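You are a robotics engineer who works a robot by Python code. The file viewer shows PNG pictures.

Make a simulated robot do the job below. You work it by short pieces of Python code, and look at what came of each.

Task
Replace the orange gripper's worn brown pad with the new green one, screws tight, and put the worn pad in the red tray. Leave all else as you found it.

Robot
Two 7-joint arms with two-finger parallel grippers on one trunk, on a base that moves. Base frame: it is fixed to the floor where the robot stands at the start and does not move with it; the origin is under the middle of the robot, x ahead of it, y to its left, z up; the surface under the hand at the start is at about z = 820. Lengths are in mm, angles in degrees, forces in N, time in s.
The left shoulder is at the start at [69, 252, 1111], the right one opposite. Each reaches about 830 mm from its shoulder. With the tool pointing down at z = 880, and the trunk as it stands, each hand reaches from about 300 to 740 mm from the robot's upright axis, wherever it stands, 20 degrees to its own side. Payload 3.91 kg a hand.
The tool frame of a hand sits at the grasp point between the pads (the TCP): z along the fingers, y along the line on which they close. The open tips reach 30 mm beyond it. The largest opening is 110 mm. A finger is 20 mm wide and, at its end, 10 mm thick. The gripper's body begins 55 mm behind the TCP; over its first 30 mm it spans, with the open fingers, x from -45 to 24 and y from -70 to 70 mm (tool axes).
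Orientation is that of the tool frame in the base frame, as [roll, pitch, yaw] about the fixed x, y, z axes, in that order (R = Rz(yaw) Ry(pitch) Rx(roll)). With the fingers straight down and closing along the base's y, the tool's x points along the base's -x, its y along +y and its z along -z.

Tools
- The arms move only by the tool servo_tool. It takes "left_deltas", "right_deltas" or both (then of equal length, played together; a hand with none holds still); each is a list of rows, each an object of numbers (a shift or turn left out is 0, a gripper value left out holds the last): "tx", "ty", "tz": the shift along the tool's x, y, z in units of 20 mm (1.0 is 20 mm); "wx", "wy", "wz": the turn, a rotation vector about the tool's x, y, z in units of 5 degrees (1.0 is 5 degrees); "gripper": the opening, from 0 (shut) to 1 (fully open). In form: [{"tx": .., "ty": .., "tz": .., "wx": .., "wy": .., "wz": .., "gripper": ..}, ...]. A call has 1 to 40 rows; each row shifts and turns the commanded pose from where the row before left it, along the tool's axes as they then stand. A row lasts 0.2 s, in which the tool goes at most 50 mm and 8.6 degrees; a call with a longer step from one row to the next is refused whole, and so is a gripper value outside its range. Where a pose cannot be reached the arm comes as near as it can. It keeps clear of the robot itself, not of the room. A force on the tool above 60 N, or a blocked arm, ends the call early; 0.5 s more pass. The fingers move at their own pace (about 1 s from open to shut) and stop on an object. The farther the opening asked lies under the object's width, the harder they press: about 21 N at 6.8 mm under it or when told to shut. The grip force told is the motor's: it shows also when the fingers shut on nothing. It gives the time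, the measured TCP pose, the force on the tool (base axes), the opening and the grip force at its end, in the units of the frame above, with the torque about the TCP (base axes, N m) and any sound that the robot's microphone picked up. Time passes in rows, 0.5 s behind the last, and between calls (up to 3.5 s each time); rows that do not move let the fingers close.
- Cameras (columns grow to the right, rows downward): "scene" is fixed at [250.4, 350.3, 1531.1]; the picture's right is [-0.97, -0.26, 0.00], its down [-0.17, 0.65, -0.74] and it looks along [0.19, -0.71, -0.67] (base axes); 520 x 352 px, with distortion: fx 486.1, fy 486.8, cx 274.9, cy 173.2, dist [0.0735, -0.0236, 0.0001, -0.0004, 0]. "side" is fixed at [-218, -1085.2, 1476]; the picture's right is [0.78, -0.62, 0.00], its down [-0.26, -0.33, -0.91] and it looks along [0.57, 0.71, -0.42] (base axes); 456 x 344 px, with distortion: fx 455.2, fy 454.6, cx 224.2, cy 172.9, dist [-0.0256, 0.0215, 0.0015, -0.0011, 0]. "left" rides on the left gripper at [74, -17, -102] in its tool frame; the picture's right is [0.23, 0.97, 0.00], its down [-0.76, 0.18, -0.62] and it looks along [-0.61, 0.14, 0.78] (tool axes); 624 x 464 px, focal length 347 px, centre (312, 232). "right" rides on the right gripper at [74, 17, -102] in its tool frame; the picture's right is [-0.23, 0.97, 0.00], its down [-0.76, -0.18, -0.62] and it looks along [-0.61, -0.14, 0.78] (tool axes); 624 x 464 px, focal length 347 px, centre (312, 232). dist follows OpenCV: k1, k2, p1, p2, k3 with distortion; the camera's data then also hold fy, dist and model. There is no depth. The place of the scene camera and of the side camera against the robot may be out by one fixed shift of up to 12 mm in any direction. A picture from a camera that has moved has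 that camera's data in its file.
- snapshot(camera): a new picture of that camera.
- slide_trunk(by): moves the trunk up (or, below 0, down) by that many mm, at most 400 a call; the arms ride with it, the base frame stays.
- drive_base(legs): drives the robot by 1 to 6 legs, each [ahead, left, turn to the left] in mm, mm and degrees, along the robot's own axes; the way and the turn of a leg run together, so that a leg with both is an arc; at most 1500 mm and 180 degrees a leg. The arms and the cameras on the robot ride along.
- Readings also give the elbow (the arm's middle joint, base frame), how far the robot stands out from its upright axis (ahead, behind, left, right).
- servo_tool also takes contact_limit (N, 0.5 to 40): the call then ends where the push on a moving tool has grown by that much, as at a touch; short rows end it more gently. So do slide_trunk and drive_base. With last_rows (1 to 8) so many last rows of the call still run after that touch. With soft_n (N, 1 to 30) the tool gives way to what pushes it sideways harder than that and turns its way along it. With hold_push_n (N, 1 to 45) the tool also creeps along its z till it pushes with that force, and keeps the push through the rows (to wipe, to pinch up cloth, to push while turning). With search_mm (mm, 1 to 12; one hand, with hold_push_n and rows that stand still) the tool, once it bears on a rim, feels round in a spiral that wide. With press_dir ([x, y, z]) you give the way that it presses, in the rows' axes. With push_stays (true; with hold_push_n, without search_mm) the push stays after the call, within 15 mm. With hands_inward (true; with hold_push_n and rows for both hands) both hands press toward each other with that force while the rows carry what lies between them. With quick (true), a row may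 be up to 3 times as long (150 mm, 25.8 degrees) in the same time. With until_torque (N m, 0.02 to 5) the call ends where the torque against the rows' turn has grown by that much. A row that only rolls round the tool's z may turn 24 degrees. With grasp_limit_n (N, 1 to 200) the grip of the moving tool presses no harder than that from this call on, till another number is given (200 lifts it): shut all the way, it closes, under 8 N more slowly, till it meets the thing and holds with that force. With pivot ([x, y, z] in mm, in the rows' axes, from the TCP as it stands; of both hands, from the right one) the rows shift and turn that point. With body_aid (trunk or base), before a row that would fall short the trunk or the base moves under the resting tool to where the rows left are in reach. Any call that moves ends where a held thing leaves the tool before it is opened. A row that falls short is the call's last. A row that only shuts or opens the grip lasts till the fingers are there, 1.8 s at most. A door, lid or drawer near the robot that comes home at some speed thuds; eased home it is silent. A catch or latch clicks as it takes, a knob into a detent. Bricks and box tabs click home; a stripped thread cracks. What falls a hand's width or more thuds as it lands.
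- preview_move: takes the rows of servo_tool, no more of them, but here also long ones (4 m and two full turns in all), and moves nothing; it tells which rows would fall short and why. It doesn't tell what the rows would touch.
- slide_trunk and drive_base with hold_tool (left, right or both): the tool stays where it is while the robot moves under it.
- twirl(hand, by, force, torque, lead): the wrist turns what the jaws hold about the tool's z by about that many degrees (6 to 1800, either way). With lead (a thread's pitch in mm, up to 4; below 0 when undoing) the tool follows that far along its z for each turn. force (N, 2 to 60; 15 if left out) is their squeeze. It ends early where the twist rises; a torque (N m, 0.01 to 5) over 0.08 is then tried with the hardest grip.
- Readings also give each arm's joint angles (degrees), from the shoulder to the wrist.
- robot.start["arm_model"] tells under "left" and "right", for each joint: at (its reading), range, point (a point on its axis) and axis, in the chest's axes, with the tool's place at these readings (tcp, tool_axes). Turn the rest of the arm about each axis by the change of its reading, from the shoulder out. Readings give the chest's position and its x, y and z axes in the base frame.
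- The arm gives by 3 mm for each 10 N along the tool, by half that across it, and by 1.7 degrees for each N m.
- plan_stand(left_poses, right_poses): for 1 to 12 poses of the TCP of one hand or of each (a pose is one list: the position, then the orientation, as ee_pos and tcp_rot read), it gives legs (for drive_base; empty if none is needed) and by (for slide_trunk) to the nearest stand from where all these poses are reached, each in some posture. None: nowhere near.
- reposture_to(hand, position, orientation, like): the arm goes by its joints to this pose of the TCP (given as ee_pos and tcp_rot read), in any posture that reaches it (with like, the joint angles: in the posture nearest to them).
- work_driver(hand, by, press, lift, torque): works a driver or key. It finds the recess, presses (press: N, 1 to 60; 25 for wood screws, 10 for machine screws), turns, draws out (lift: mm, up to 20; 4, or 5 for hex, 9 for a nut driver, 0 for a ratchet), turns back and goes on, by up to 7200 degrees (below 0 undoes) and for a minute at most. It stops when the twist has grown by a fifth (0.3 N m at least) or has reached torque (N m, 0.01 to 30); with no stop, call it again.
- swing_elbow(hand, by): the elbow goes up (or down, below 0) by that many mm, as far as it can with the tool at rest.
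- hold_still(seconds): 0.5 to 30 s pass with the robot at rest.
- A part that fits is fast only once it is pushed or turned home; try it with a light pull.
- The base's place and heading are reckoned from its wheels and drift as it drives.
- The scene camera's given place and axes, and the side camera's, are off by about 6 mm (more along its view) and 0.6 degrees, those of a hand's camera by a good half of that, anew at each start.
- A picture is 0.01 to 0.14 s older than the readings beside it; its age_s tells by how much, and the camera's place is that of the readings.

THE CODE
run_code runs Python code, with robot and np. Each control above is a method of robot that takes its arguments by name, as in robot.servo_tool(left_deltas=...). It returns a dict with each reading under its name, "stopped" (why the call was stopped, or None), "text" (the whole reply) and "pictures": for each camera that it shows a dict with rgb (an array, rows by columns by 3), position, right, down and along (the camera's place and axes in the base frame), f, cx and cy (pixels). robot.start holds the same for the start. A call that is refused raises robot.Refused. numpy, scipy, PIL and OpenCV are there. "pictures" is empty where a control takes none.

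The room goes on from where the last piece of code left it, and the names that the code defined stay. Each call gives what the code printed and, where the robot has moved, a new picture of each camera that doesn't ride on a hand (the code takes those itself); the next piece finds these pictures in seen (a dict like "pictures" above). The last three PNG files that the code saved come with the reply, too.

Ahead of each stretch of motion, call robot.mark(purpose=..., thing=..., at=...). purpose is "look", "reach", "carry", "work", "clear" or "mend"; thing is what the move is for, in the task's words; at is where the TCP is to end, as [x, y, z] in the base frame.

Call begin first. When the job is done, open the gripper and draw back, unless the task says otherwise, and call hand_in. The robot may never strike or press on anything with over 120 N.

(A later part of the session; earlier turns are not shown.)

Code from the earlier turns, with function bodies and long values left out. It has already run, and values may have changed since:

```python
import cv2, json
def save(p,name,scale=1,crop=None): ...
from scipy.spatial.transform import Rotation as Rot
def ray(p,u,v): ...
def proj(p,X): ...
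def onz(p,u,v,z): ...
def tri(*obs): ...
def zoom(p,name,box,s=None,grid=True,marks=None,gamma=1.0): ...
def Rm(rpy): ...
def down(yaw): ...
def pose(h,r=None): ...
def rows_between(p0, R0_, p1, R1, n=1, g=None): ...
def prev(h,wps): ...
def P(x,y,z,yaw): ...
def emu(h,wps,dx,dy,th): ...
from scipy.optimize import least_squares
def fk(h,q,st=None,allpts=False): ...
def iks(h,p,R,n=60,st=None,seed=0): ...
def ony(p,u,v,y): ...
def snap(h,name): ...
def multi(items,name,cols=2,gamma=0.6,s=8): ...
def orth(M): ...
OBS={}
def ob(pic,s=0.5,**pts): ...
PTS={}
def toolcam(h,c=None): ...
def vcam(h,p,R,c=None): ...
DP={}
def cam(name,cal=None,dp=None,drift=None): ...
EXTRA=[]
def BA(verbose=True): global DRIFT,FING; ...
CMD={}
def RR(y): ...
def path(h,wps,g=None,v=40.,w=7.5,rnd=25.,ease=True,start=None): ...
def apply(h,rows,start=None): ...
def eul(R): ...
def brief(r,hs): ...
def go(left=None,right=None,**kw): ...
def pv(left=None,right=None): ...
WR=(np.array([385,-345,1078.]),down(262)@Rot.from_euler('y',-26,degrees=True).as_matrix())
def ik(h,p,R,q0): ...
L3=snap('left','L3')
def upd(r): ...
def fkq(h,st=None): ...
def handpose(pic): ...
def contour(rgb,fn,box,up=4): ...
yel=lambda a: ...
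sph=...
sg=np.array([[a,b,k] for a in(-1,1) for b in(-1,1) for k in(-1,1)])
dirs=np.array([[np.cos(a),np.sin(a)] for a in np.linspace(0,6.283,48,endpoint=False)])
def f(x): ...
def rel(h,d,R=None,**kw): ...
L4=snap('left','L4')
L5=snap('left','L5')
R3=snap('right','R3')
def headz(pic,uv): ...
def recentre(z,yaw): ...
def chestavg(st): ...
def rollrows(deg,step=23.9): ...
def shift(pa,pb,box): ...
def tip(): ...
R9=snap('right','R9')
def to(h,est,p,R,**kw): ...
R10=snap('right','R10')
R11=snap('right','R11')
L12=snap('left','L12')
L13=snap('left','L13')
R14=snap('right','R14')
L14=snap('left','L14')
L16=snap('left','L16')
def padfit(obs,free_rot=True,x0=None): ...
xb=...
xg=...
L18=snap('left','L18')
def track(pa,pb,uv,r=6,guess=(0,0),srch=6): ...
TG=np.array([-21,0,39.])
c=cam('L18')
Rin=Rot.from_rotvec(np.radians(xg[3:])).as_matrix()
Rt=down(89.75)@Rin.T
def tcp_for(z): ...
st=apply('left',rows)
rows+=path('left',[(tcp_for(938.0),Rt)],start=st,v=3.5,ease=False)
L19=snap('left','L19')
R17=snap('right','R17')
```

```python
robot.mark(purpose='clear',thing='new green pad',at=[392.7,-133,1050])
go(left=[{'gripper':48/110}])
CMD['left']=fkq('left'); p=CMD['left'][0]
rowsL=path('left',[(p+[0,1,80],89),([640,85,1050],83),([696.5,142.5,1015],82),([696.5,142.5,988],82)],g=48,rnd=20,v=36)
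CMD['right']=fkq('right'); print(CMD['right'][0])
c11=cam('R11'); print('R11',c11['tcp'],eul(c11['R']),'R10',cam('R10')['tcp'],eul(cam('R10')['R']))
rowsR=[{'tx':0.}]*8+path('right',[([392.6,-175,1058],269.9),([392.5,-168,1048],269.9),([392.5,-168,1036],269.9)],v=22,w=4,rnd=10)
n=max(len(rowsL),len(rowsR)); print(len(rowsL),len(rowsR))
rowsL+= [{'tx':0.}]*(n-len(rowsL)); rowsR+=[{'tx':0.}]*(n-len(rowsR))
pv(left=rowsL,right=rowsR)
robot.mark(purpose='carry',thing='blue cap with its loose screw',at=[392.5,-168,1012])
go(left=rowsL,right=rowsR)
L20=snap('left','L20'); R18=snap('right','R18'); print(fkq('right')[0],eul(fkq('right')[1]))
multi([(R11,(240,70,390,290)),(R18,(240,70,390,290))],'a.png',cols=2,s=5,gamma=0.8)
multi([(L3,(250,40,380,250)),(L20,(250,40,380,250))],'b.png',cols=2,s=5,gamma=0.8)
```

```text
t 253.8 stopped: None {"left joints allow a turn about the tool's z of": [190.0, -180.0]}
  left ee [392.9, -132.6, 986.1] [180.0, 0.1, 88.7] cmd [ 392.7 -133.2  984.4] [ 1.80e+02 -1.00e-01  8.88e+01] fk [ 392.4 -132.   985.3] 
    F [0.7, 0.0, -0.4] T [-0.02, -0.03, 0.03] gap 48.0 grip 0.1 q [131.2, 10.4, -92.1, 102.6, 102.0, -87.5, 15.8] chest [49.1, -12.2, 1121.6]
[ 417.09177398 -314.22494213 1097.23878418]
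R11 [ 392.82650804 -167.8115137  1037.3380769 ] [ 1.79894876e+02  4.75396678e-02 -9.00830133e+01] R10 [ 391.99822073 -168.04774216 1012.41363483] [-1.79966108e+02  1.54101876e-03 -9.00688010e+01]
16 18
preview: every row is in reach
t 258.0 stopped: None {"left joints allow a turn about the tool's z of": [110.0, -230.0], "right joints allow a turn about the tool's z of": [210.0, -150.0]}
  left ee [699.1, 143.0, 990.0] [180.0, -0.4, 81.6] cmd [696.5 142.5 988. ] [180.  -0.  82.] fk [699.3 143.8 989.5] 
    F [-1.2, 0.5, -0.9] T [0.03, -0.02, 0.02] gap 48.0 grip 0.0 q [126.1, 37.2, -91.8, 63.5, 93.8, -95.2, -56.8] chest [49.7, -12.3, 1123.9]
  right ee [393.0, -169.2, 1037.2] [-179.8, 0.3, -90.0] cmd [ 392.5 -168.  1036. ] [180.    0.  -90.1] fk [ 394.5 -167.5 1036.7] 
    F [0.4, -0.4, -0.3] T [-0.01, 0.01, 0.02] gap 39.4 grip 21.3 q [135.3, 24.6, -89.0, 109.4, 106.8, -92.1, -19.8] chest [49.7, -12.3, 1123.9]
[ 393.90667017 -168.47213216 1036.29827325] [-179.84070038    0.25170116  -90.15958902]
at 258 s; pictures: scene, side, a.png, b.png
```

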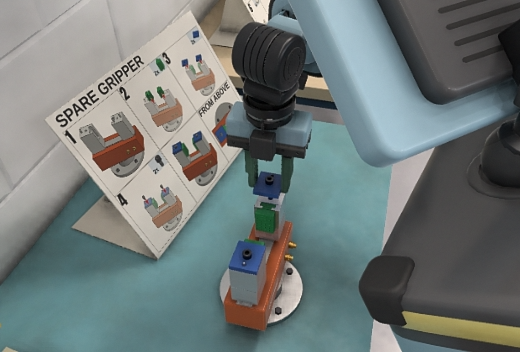

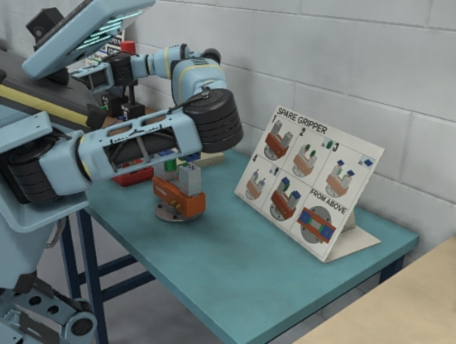

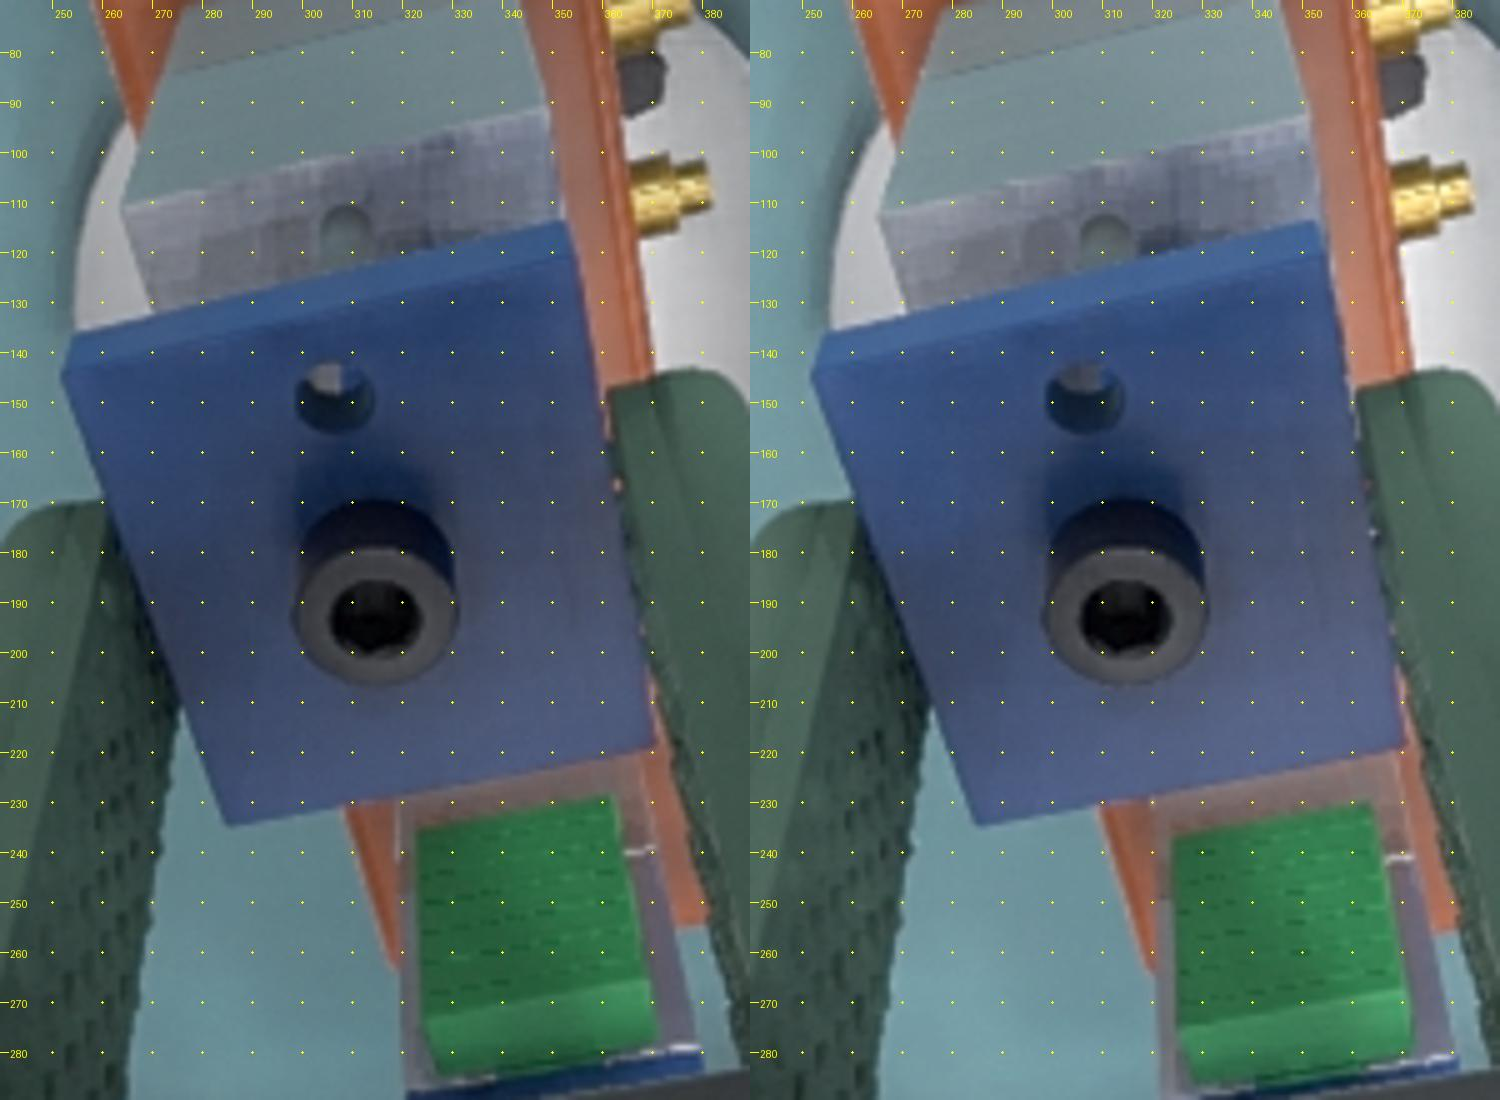

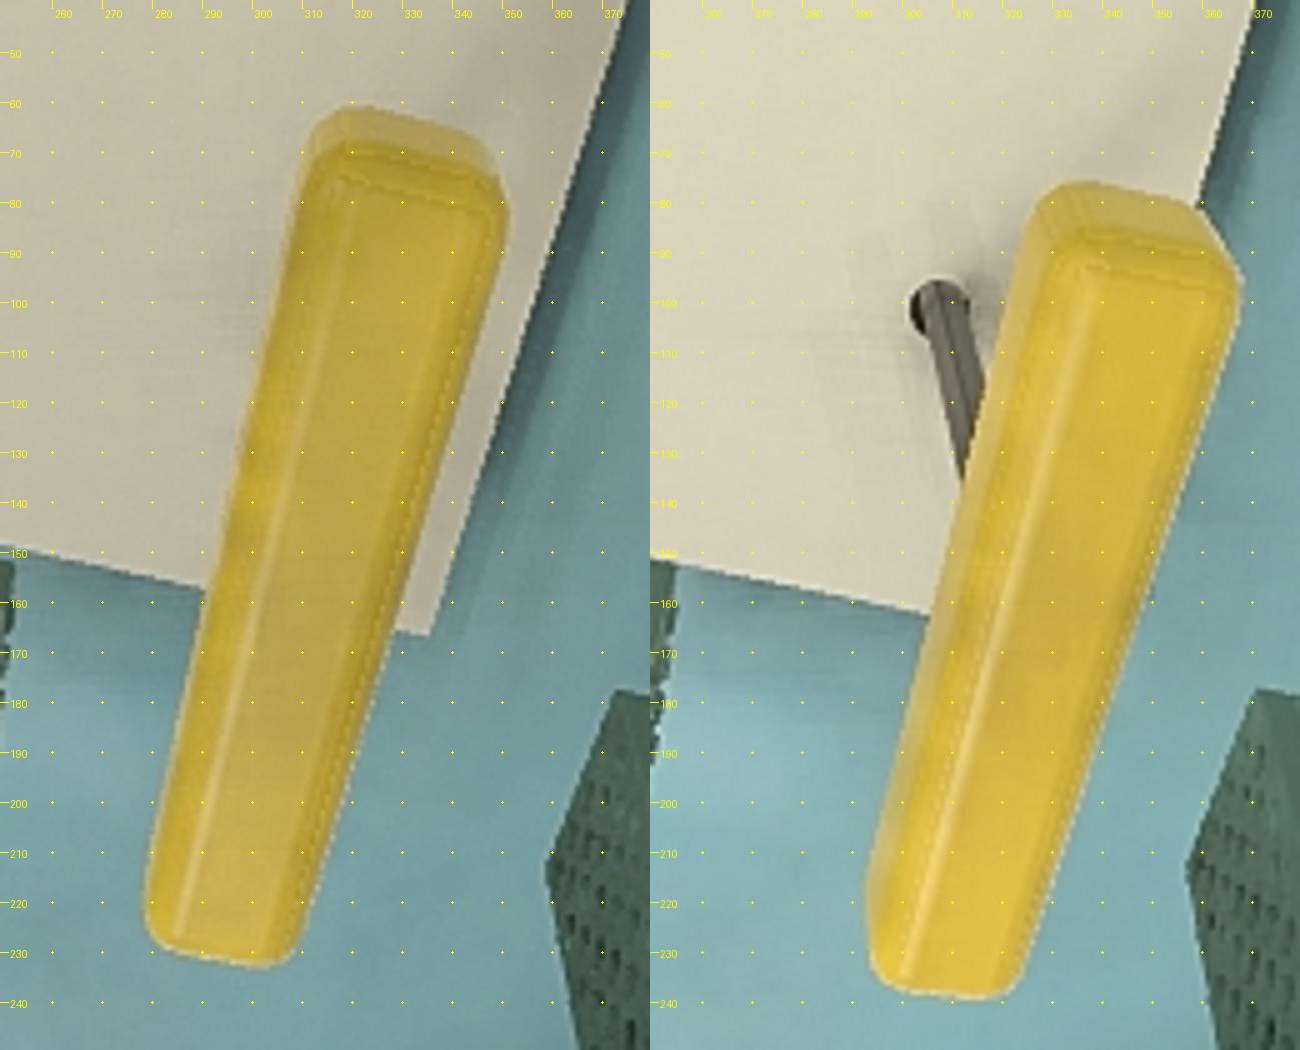

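```python
o11=dict(c2=(264.3,111),c1=(349,90.7),pg1=(367.3,265.3),h1=(378.6,279.3))
o9={k:OBS[('R9',k)][:2] for k in('pg1','h1')}
for k in o9:
    o11[k],s=track(R9,R11,o9[k],r=4,guess=(0,2),srch=4); print(k,o11[k],s)
o18={}
for k,v in o11.items():
    o18[k],s=track(R11,R18,v,r=4,guess=(1,1),srch=4); print(k,o18[k]-v,s)
ob('R11',**o11); ob('R18',0.4,**o18)
ob('R10',b2=(252,144),b1=(354.5,119.7),b3=(285,234.8),b4=(370.7,218.7),c2=(254.3,136.8),c1=(353,113.3))
v,s=track(R9,R10,o9['pg1'],r=4,guess=(3,30),srch=5); print(v,s)
BA(False)
for n in('R9','R10','R11','R18'):
    c=cam(n); print(n,c['tcp'].round(2),eul(c['R']).round(2),DP[n].round(2),'tip pt',(c['tcp']+c['R']@[0,0,35]).round(2))
print(shift(R10,R18,(245,130,275,160)),shift(R10,R18,(280,222,296,238)),shift(R11,R18,(298,170,330,207)))
```

```text
pg1 [368.63333333 265.5       ] 0.95
h1 [378.16666667 279.7       ] 0.75
c2 [1.66666667 1.16666667] 0.95
c1 [2.16666667 1.66666667] 0.96
pg1 [1.5        1.83333333] 0.98
h1 [0.83333333 2.        ] 0.82
[365.3        293.16666667] 0.16
R9 [ 392.26 -169.53 1042.74] [-179.82   -0.32  -90.17] [-0.03 -0.45 -1.1  -0.02 -0.01 -0.  ] tip pt [ 392.37 -169.73 1007.74]
R10 [ 392.25 -168.18 1011.82] [-179.98   -0.    -90.12] [ 0.26 -0.13 -0.59 -0.    0.01 -0.05] tip pt [ 392.27 -168.18  976.82]
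R11 [ 393.21 -167.62 1037.97] [ 1.799e+02  6.000e-02 -9.005e+01] [ 0.39  0.2   0.63  0.02 -0.01  0.03] tip pt [ 393.15 -167.58 1002.97]
R18 [ 393.68 -168.19 1036.55] [-179.81    0.24  -89.99] [-0.04  0.33  0.33 -0.01 -0.01  0.11] tip pt [ 393.8  -168.04 1001.55]
(array([-0.25,  0.5 ]), 0.74) (array([0., 0.]), 1.0) (array([ 0.   , -0.125]), 1.0)
at 258 s; pictures: none, as the robot has not moved
```

```python
c=cam('R18'); c10=cam('R10'); CMD['right']=(c['tcp'].copy(),c['R'].copy())
rows=path('right',[(c10['tcp']+[0.1,0,16],c10['R'])],v=3,ease=False); st=apply('right',rows)
rows+=path('right',[(c10['tcp']+[0.1,0,-1.8],c10['R'])],start=st,v=2.5,ease=False)
r=go(right=rows,contact_limit=5)
print(fkq('right')[0],eul(fkq('right')[1]))
R19=snap('right','R19')
multi([(R10,(240,70,390,290)),(R19,(240,70,390,290))],'a.png',cols=2,s=5,gamma=0.8)
```

```text
t 260.6 stopped: None {"right joints allow a turn about the tool's z of": [210.0, -150.0]}
  right ee [393.2, -167.7, 1011.5] [-179.8, -0.3, -89.9] cmd [ 392.4 -168.2 1010. ] [-180.    -0.   -90.1] fk [ 392.7 -167.1 1011.7] 
    F [3.5, 0.3, 1.6] T [0.03, -0.07, 0.05] gap 39.4 grip 20.9 q [133.0, 24.6, -90.5, 111.1, 103.9, -90.7, -18.7] chest [50.0, -12.2, 1123.9]
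[ 391.80625992 -168.1749323  1011.38556228] [-179.91727933   -0.3287589   -90.05198435]
at 261 s; pictures: scene, side, a.png
```

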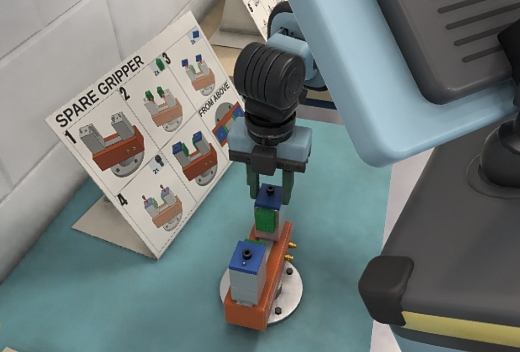

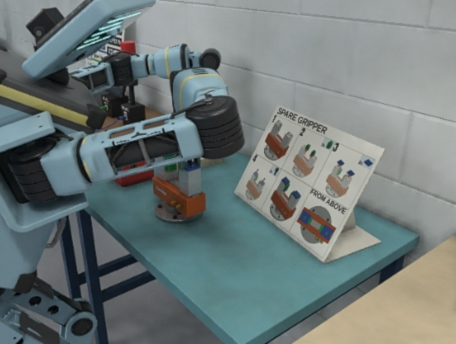

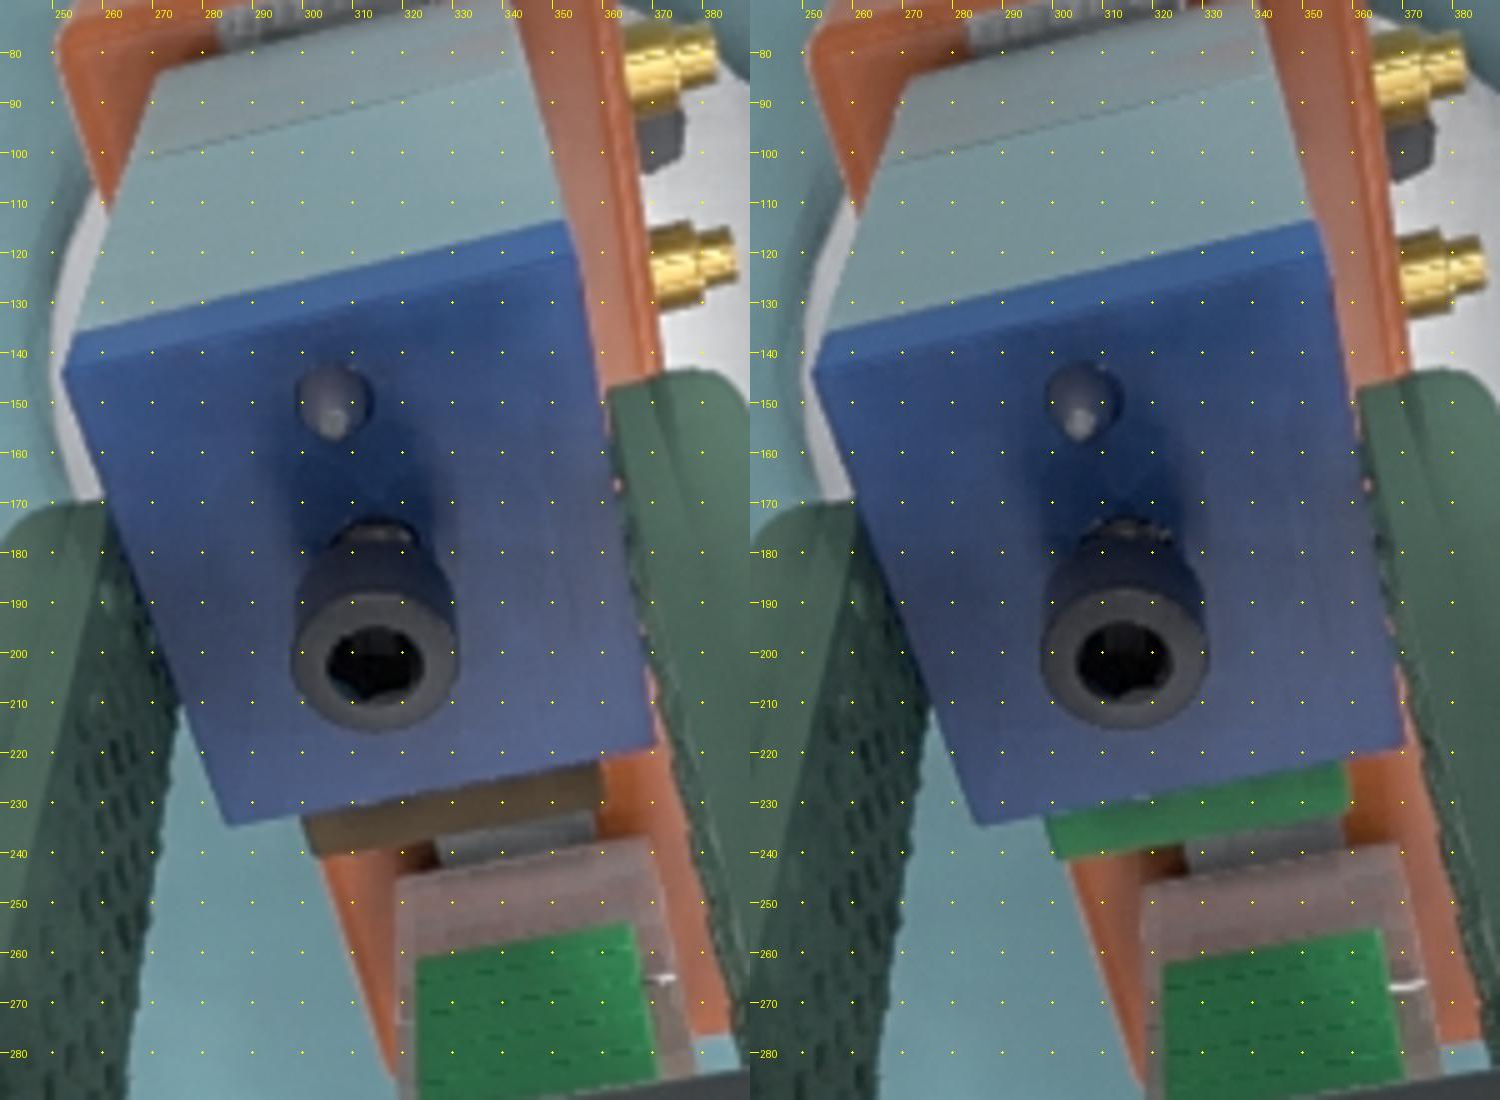

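```python
zoom(L20,'a.png',(290,80,340,140),gamma=0.8,marks=proj(cam('L20'),[PTS['key']]))
ob('L20',key=(307.5,101.2)); BA(False)
C20=contour(L20['rgb'],yel,(280,60,385,250))
HD=np.array([41.81,8.65,9.63]); HR=4.9
def keyR(x): return Rot.from_rotvec(np.radians([x[4],x[5],0])).as_matrix()@Rot.from_euler('z',x[3],degrees=True).as_matrix()
def f(x):
    Rk=keyR(x); P_=((sg*(HD-HR))[:,None]+sph*HR).reshape(-1,3)@Rk.T+x[:3]
    e=(proj(cam('L20'),P_)@dirs.T).max(0)-(C20@dirs.T).max(0)
    ax=Rk[:,2]; at=x[:3]-ax*(x[2]-850.3)/ax[2]; tipk=x[:3]-111*ax
    lean=np.array([ax[0],ax[1]])/np.linalg.norm(ax[:2])
    return np.r_[e/0.5,(at[:2]-PTS['key'][:2]-0.9*lean)/0.3,(tipk[2]-824)/0.4]
s=least_squares(f,[705,138,934,82,3,5]); print(s.x.round(2),np.std(s.fun[:-3])*.5,s.fun[-3:]); KX=s.x; print(keyR(KX)[:,2])
c=cam('L20'); print(c['tcp'],eul(c['R']))
ax=keyR(KX)[:,2]
zoom(L20,'b.png',(270,60,390,250),gamma=0.8,marks=proj(c,[KX[:3]-ax*t for t in (85,70,55,40)]))
c16=cam('L16'); zoom(L16,'c.png',(0,115,80,300),gamma=0.8,marks=proj(c16,[KX[:3]-ax*t for t in (85,75,65,55)]+[KX[:3]+keyR(KX)[:,0]*41.8]))
```

```text
[706.36 138.56 934.97  82.04   2.39   5.78] 0.17957578384759768 [ 0.11546067 -0.48232532  1.58324829]
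[ 0.10067148 -0.04167244  0.99404661]
[698.57279488 142.26355922 989.21145954] [-179.98217893   -0.33090423   81.59084693]
at 261 s; pictures: a.png, b.png, c.png
```

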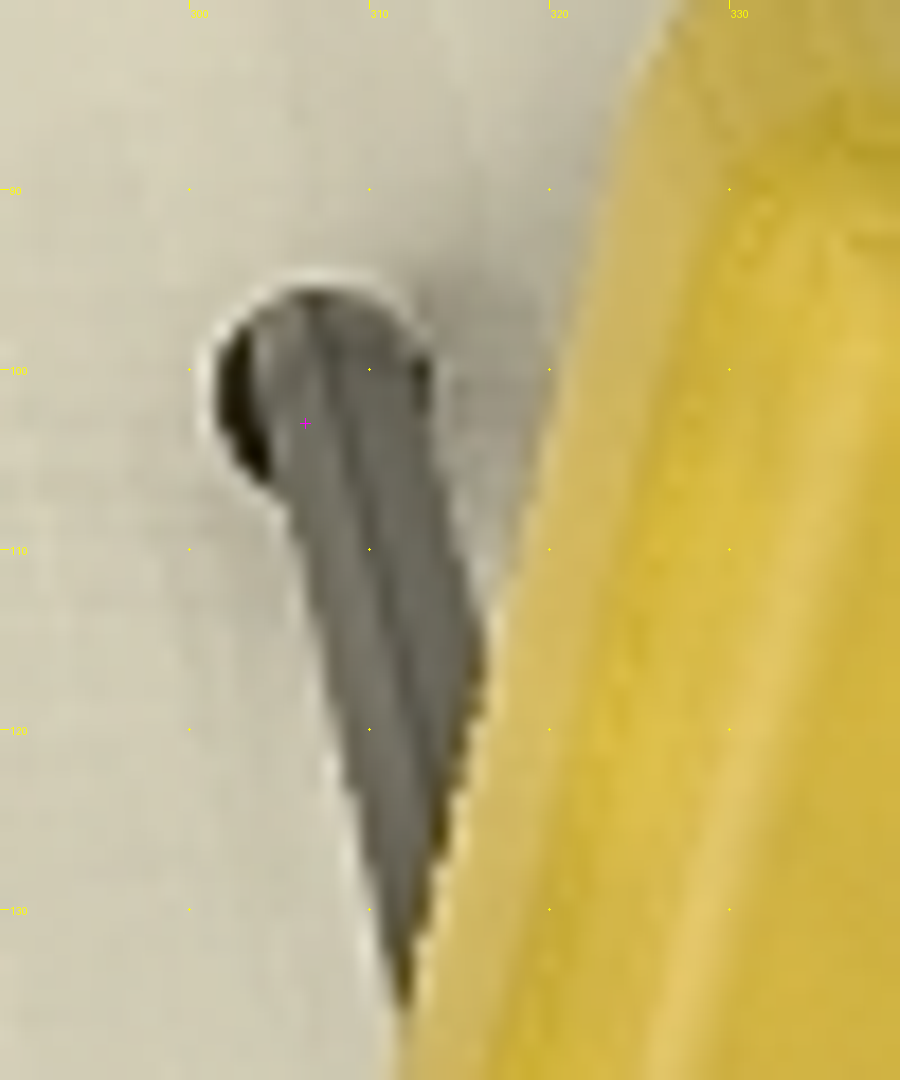

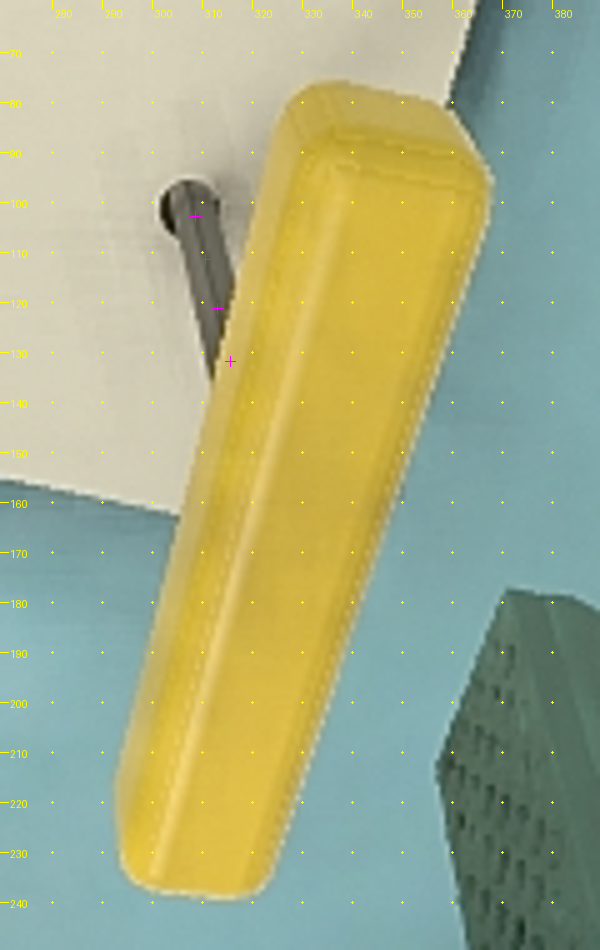

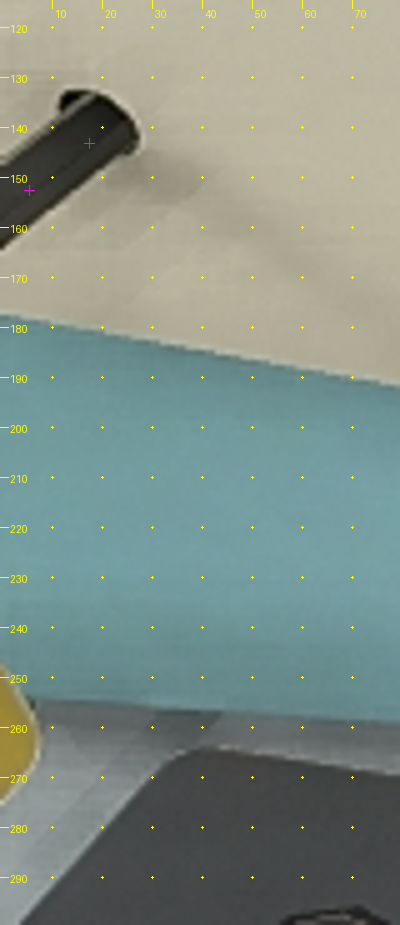

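```python
robot.mark(purpose='clear',thing='blue cap',at=WR[0].tolist())
go(right=[{'gripper':60/110}])
CMD['right']=fkq('right'); p=CMD['right'][0]
rowsR=path('right',[(p+[0,0,45],CMD['right'][1]),WR],v=25,w=5,rnd=15,g=60)
Rk=keyR(KX); RK=np.c_[Rk[:,0],-Rk[:,1],-Rk[:,2]]; HK=KX[:3]-0.6*Rk[:,2]
c=cam('L20'); CMD['left']=(c['tcp'].copy(),c['R'].copy())
rowsL=path('left',[(HK+Rk[:,2]*45,RK),(HK,RK)],v=14,w=4,rnd=6,g=44)
n=max(len(rowsL),len(rowsR)); print(len(rowsL),len(rowsR))
rowsL+= [{'tx':0.}]*(n-len(rowsL)); rowsR+=[{'tx':0.}]*(n-len(rowsR))
pv(left=rowsL,right=rowsR)
robot.mark(purpose='reach',thing='hex key',at=HK.tolist())
go(left=rowsL,right=rowsR)
L21=snap('left','L21'); R20=snap('right','R20'); print(fkq('left')[0],eul(fkq('left')[1]),HK,eul(RK))
multi([(L4,(260,90,380,300)),(L21,(260,90,380,300))],'a.png',s=5,gamma=0.8)
multi([(R3,(325,185,410,275)),(R20,(325,185,410,275))],'b.png',s=8,gamma=0.6)
```

```text
t 261.2 stopped: None {"right joints allow a turn about the tool's z of": [210.0, -150.0]}
  right ee [389.7, -168.8, 1010.8] [180.0, -0.3, -90.5] cmd [ 392.4 -168.2 1010. ] [-180.    -0.   -90.1] fk [ 391.3 -167.3 1010.3] 
    F [0.9, 0.6, -0.1] T [-0.01, 0.0, 0.03] gap 59.3 grip 0.0 q [132.9, 24.7, -90.6, 111.4, 103.8, -90.5, -18.1] chest [49.6, -12.4, 1123.9]
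6 10
preview: every row is in reach
t 263.6 stopped: None {"left joints allow a turn about the tool's z of": [110.0, -230.0], "right joints allow a turn about the tool's z of": [230.0, -130.0]}
  left ee [708.3, 137.5, 935.4] [-174.1, -1.5, 81.9] cmd [706.3 138.6 934.4] [-173.9   -1.6   82. ] fk [707.4 137.5 935.2] 
    F [0.2, -0.9, 0.0] T [0.03, -0.01, 0.0] gap 44.1 grip 0.1 q [122.5, 31.2, -95.1, 52.5, 95.9, -95.1, -61.6] chest [50.1, -13.3, 1119.9]
  right ee [385.9, -346.3, 1077.6] [-180.0, 26.0, -97.6] cmd [ 385. -345. 1078.] [-180.   26.  -98.] fk [ 385.8 -346.  1077.5] 
    F [-0.4, -0.1, 0.3] T [0.01, 0.0, 0.03] gap 59.3 grip 0.1 q [128.8, 58.4, -78.4, 106.3, 119.8, -89.3, -44.7] chest [50.1, -13.3, 1119.9]
[707.3655807  137.50452701 935.77919721] [-174.15064231   -1.44847802   81.89524794] [706.30388228 138.58032783 934.37604501] [-173.94344506   -1.5664581    81.96075627]
at 264 s; pictures: scene, side, a.png, b.png
```

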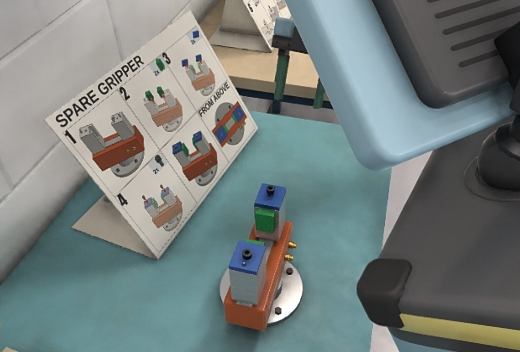

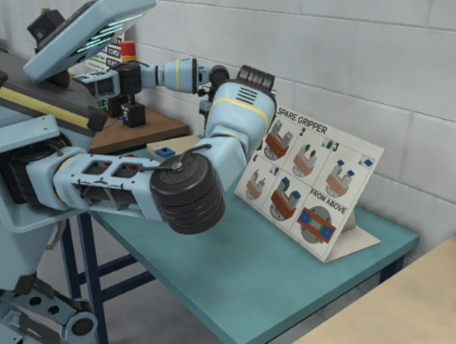

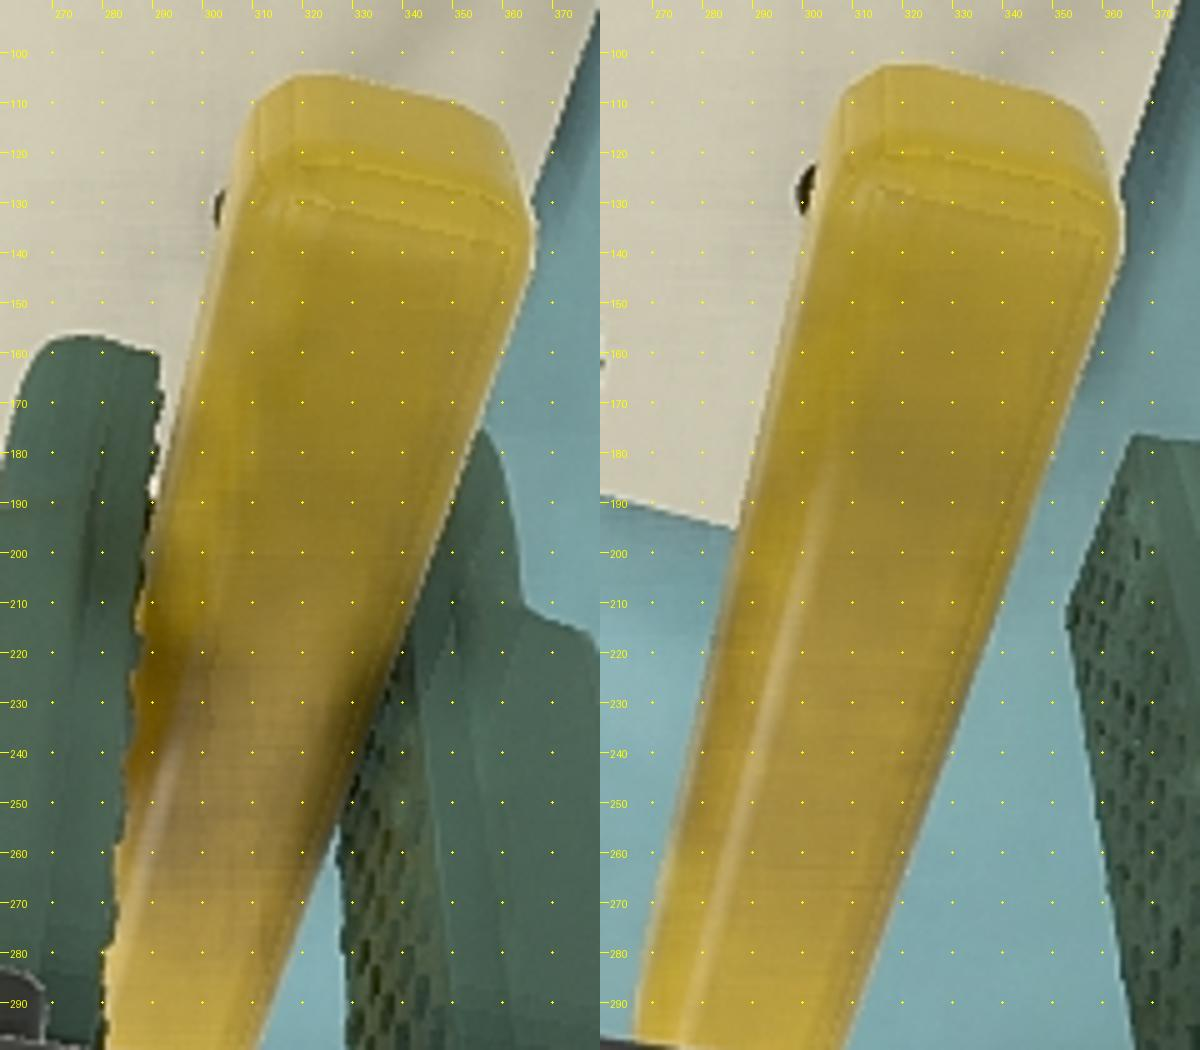

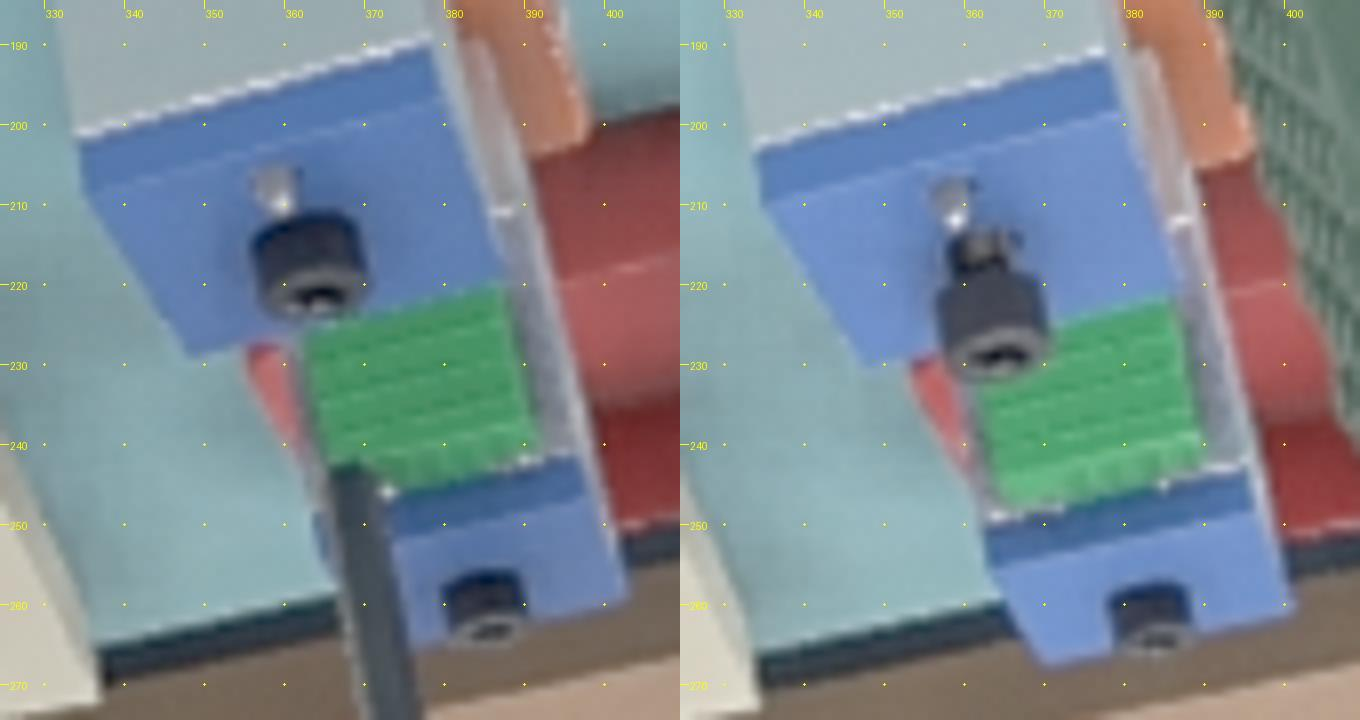

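```python
r=go(left=[{'tx':0.02,'ty':-0.04,'tz':0.04},{'gripper':0.}])
L22=snap('left','L22')
CMD['left']=fkq('left'); p=CMD['left'][0]
SB=PTS['sb'].copy(); print(SB)
rows=path('left',[([696.8,142.3,950],82)],v=7,w=2.5,ease=False); st=apply('left',rows)
YAW0=245.3-60*3   # hex phase of the last stroke
rows+=path('left',[([696.8,142.3,1005],82),([600,40,1120],110),([SB[0]+40,SB[1]+40,1138],165),([SB[0],SB[1],1130],185.3),([SB[0],SB[1],1121],185.3)],start=st,rnd=25,v=36)
pv(left=rows)
robot.mark(purpose='carry',thing='hex key',at=[SB[0],SB[1],1121])
go(left=rows)
L23=snap('left','L23'); R21=snap('right','R21'); S6=robot.snapshot(camera='scene')['pictures']['scene']
print(fkq('left')[0],eul(fkq('left')[1]),tip())
multi([(L5,(270,70,380,180)),(L23,(270,70,380,180))],'a.png',s=6,gamma=0.8)
zoom(R21,'b.png',(335,195,400,290),gamma=0.6)
zoom(S6,'c.png',(240,130,300,215),gamma=0.6)
```

```text
t 264.4 stopped: None {"left joints allow a turn about the tool's z of": [110.0, -230.0]}
  left ee [705.8, 138.3, 933.7] [-174.1, -1.5, 82.3] cmd [705.5 139.1 933.7] [-173.9   -1.6   82. ] fk [705.9 137.4 934.2] 
    F [0.5, 0.3, 0.3] T [-0.02, -0.01, -0.02] gap 17.7 grip 20.8 q [122.4, 31.6, -95.0, 53.4, 95.8, -94.9, -60.7] chest [50.1, -13.1, 1119.9]
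[ 392.29635686 -169.42875758  994.42637342]
preview: every row is in reach
t 269.1 stopped: None {"left joints allow a turn about the tool's z of": [280.0, -60.0]}
  left ee [389.8, -167.5, 1120.5] [179.9, -0.1, -174.8] cmd [ 392.3 -169.4 1121. ] [ 180.     0.  -174.7] fk [ 391.6 -167.6 1123. ] 
    F [-0.2, 0.1, -0.4] T [0.03, 0.01, -0.01] gap 17.7 grip 21.1 q [150.1, 3.2, -91.9, 85.3, 121.2, -92.4, 102.8] chest [50.3, -12.9, 1121.8]
[ 390.7593052  -167.993833   1123.87868048] [-1.79939074e+02 -6.67161822e-02 -1.74699654e+02] [ 390.  -168.4 1013.4]
at 269 s; pictures: scene, side, a.png, b.png, c.png
```

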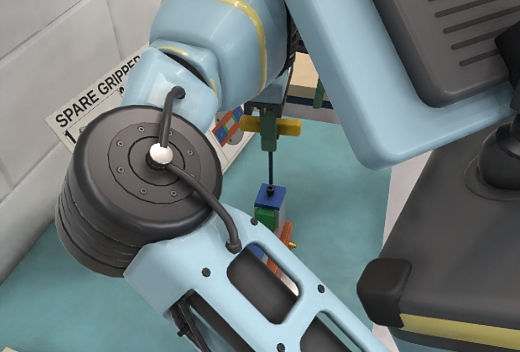

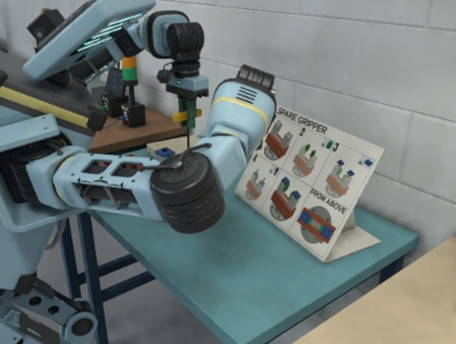

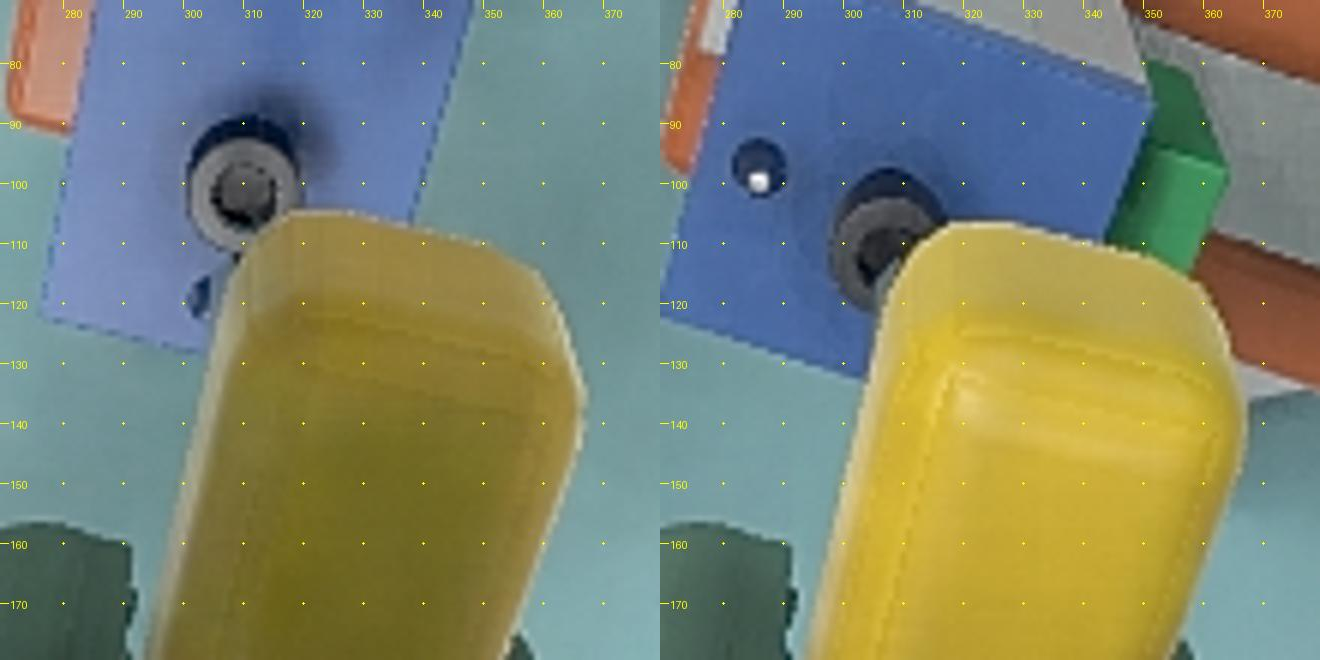

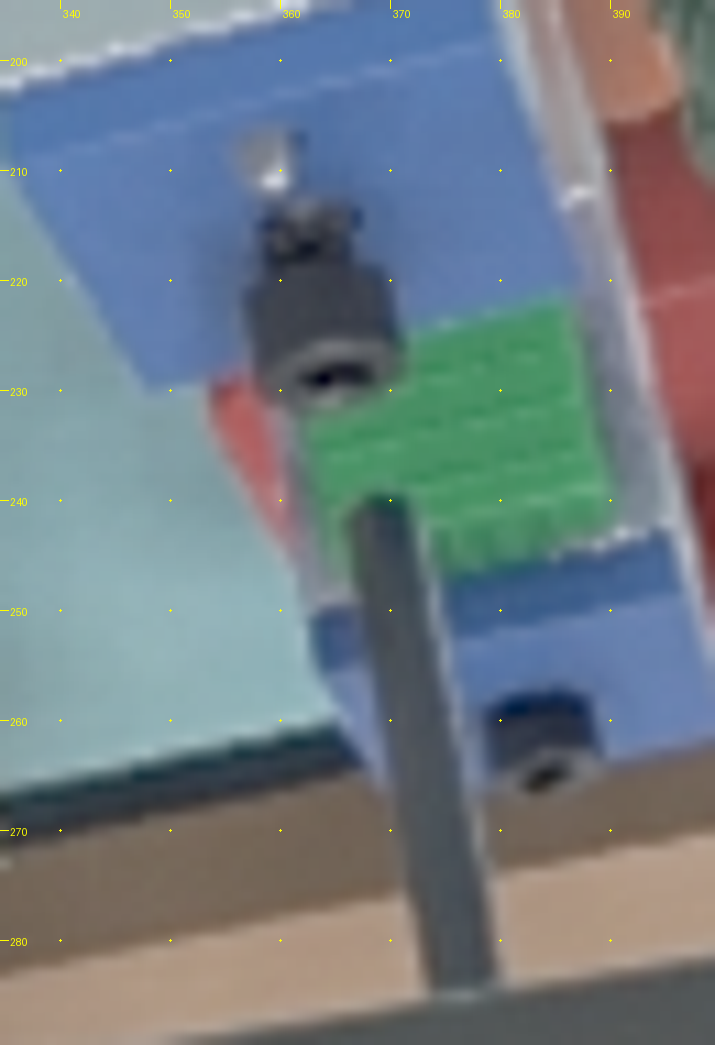

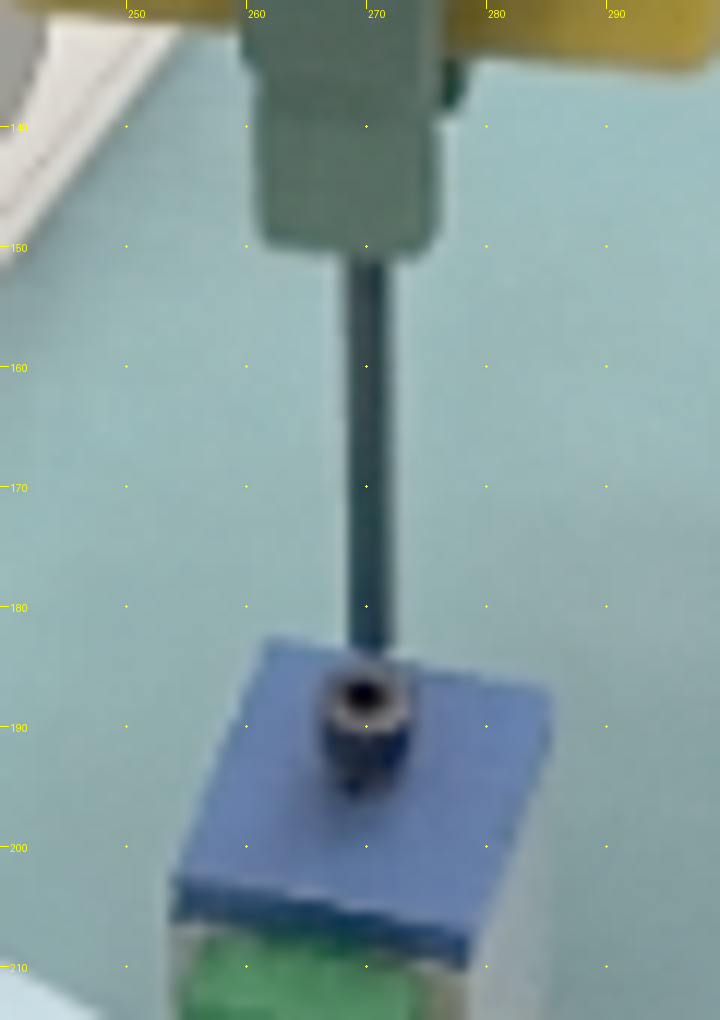

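```python
zoom(L23,'a.png',(262,50,362,135),gamma=0.7)
o={}
for k in('b1','b2','b3','sg','c1','c2','h1','g4'):
    o[k],s=track(R3,R21,OBS[('R3',k)][:2],r=4,guess=(-1,1),srch=4); print(k,(o[k]-OBS[('R3',k)][:2]).round(2),s)
```

```text
b1 [-0.33  1.  ] 0.97
b2 [0.   0.67] 0.99
b3 [-0.33  0.83] 0.97
sg [-1.83  1.67] 0.89
c1 [-0.33  1.17] 0.96
c2 [-0.33  1.  ] 0.98
h1 [-1.33  1.83] 0.95
g4 [-1.67  1.67] 0.99
at 269 s; pictures: a.png
```

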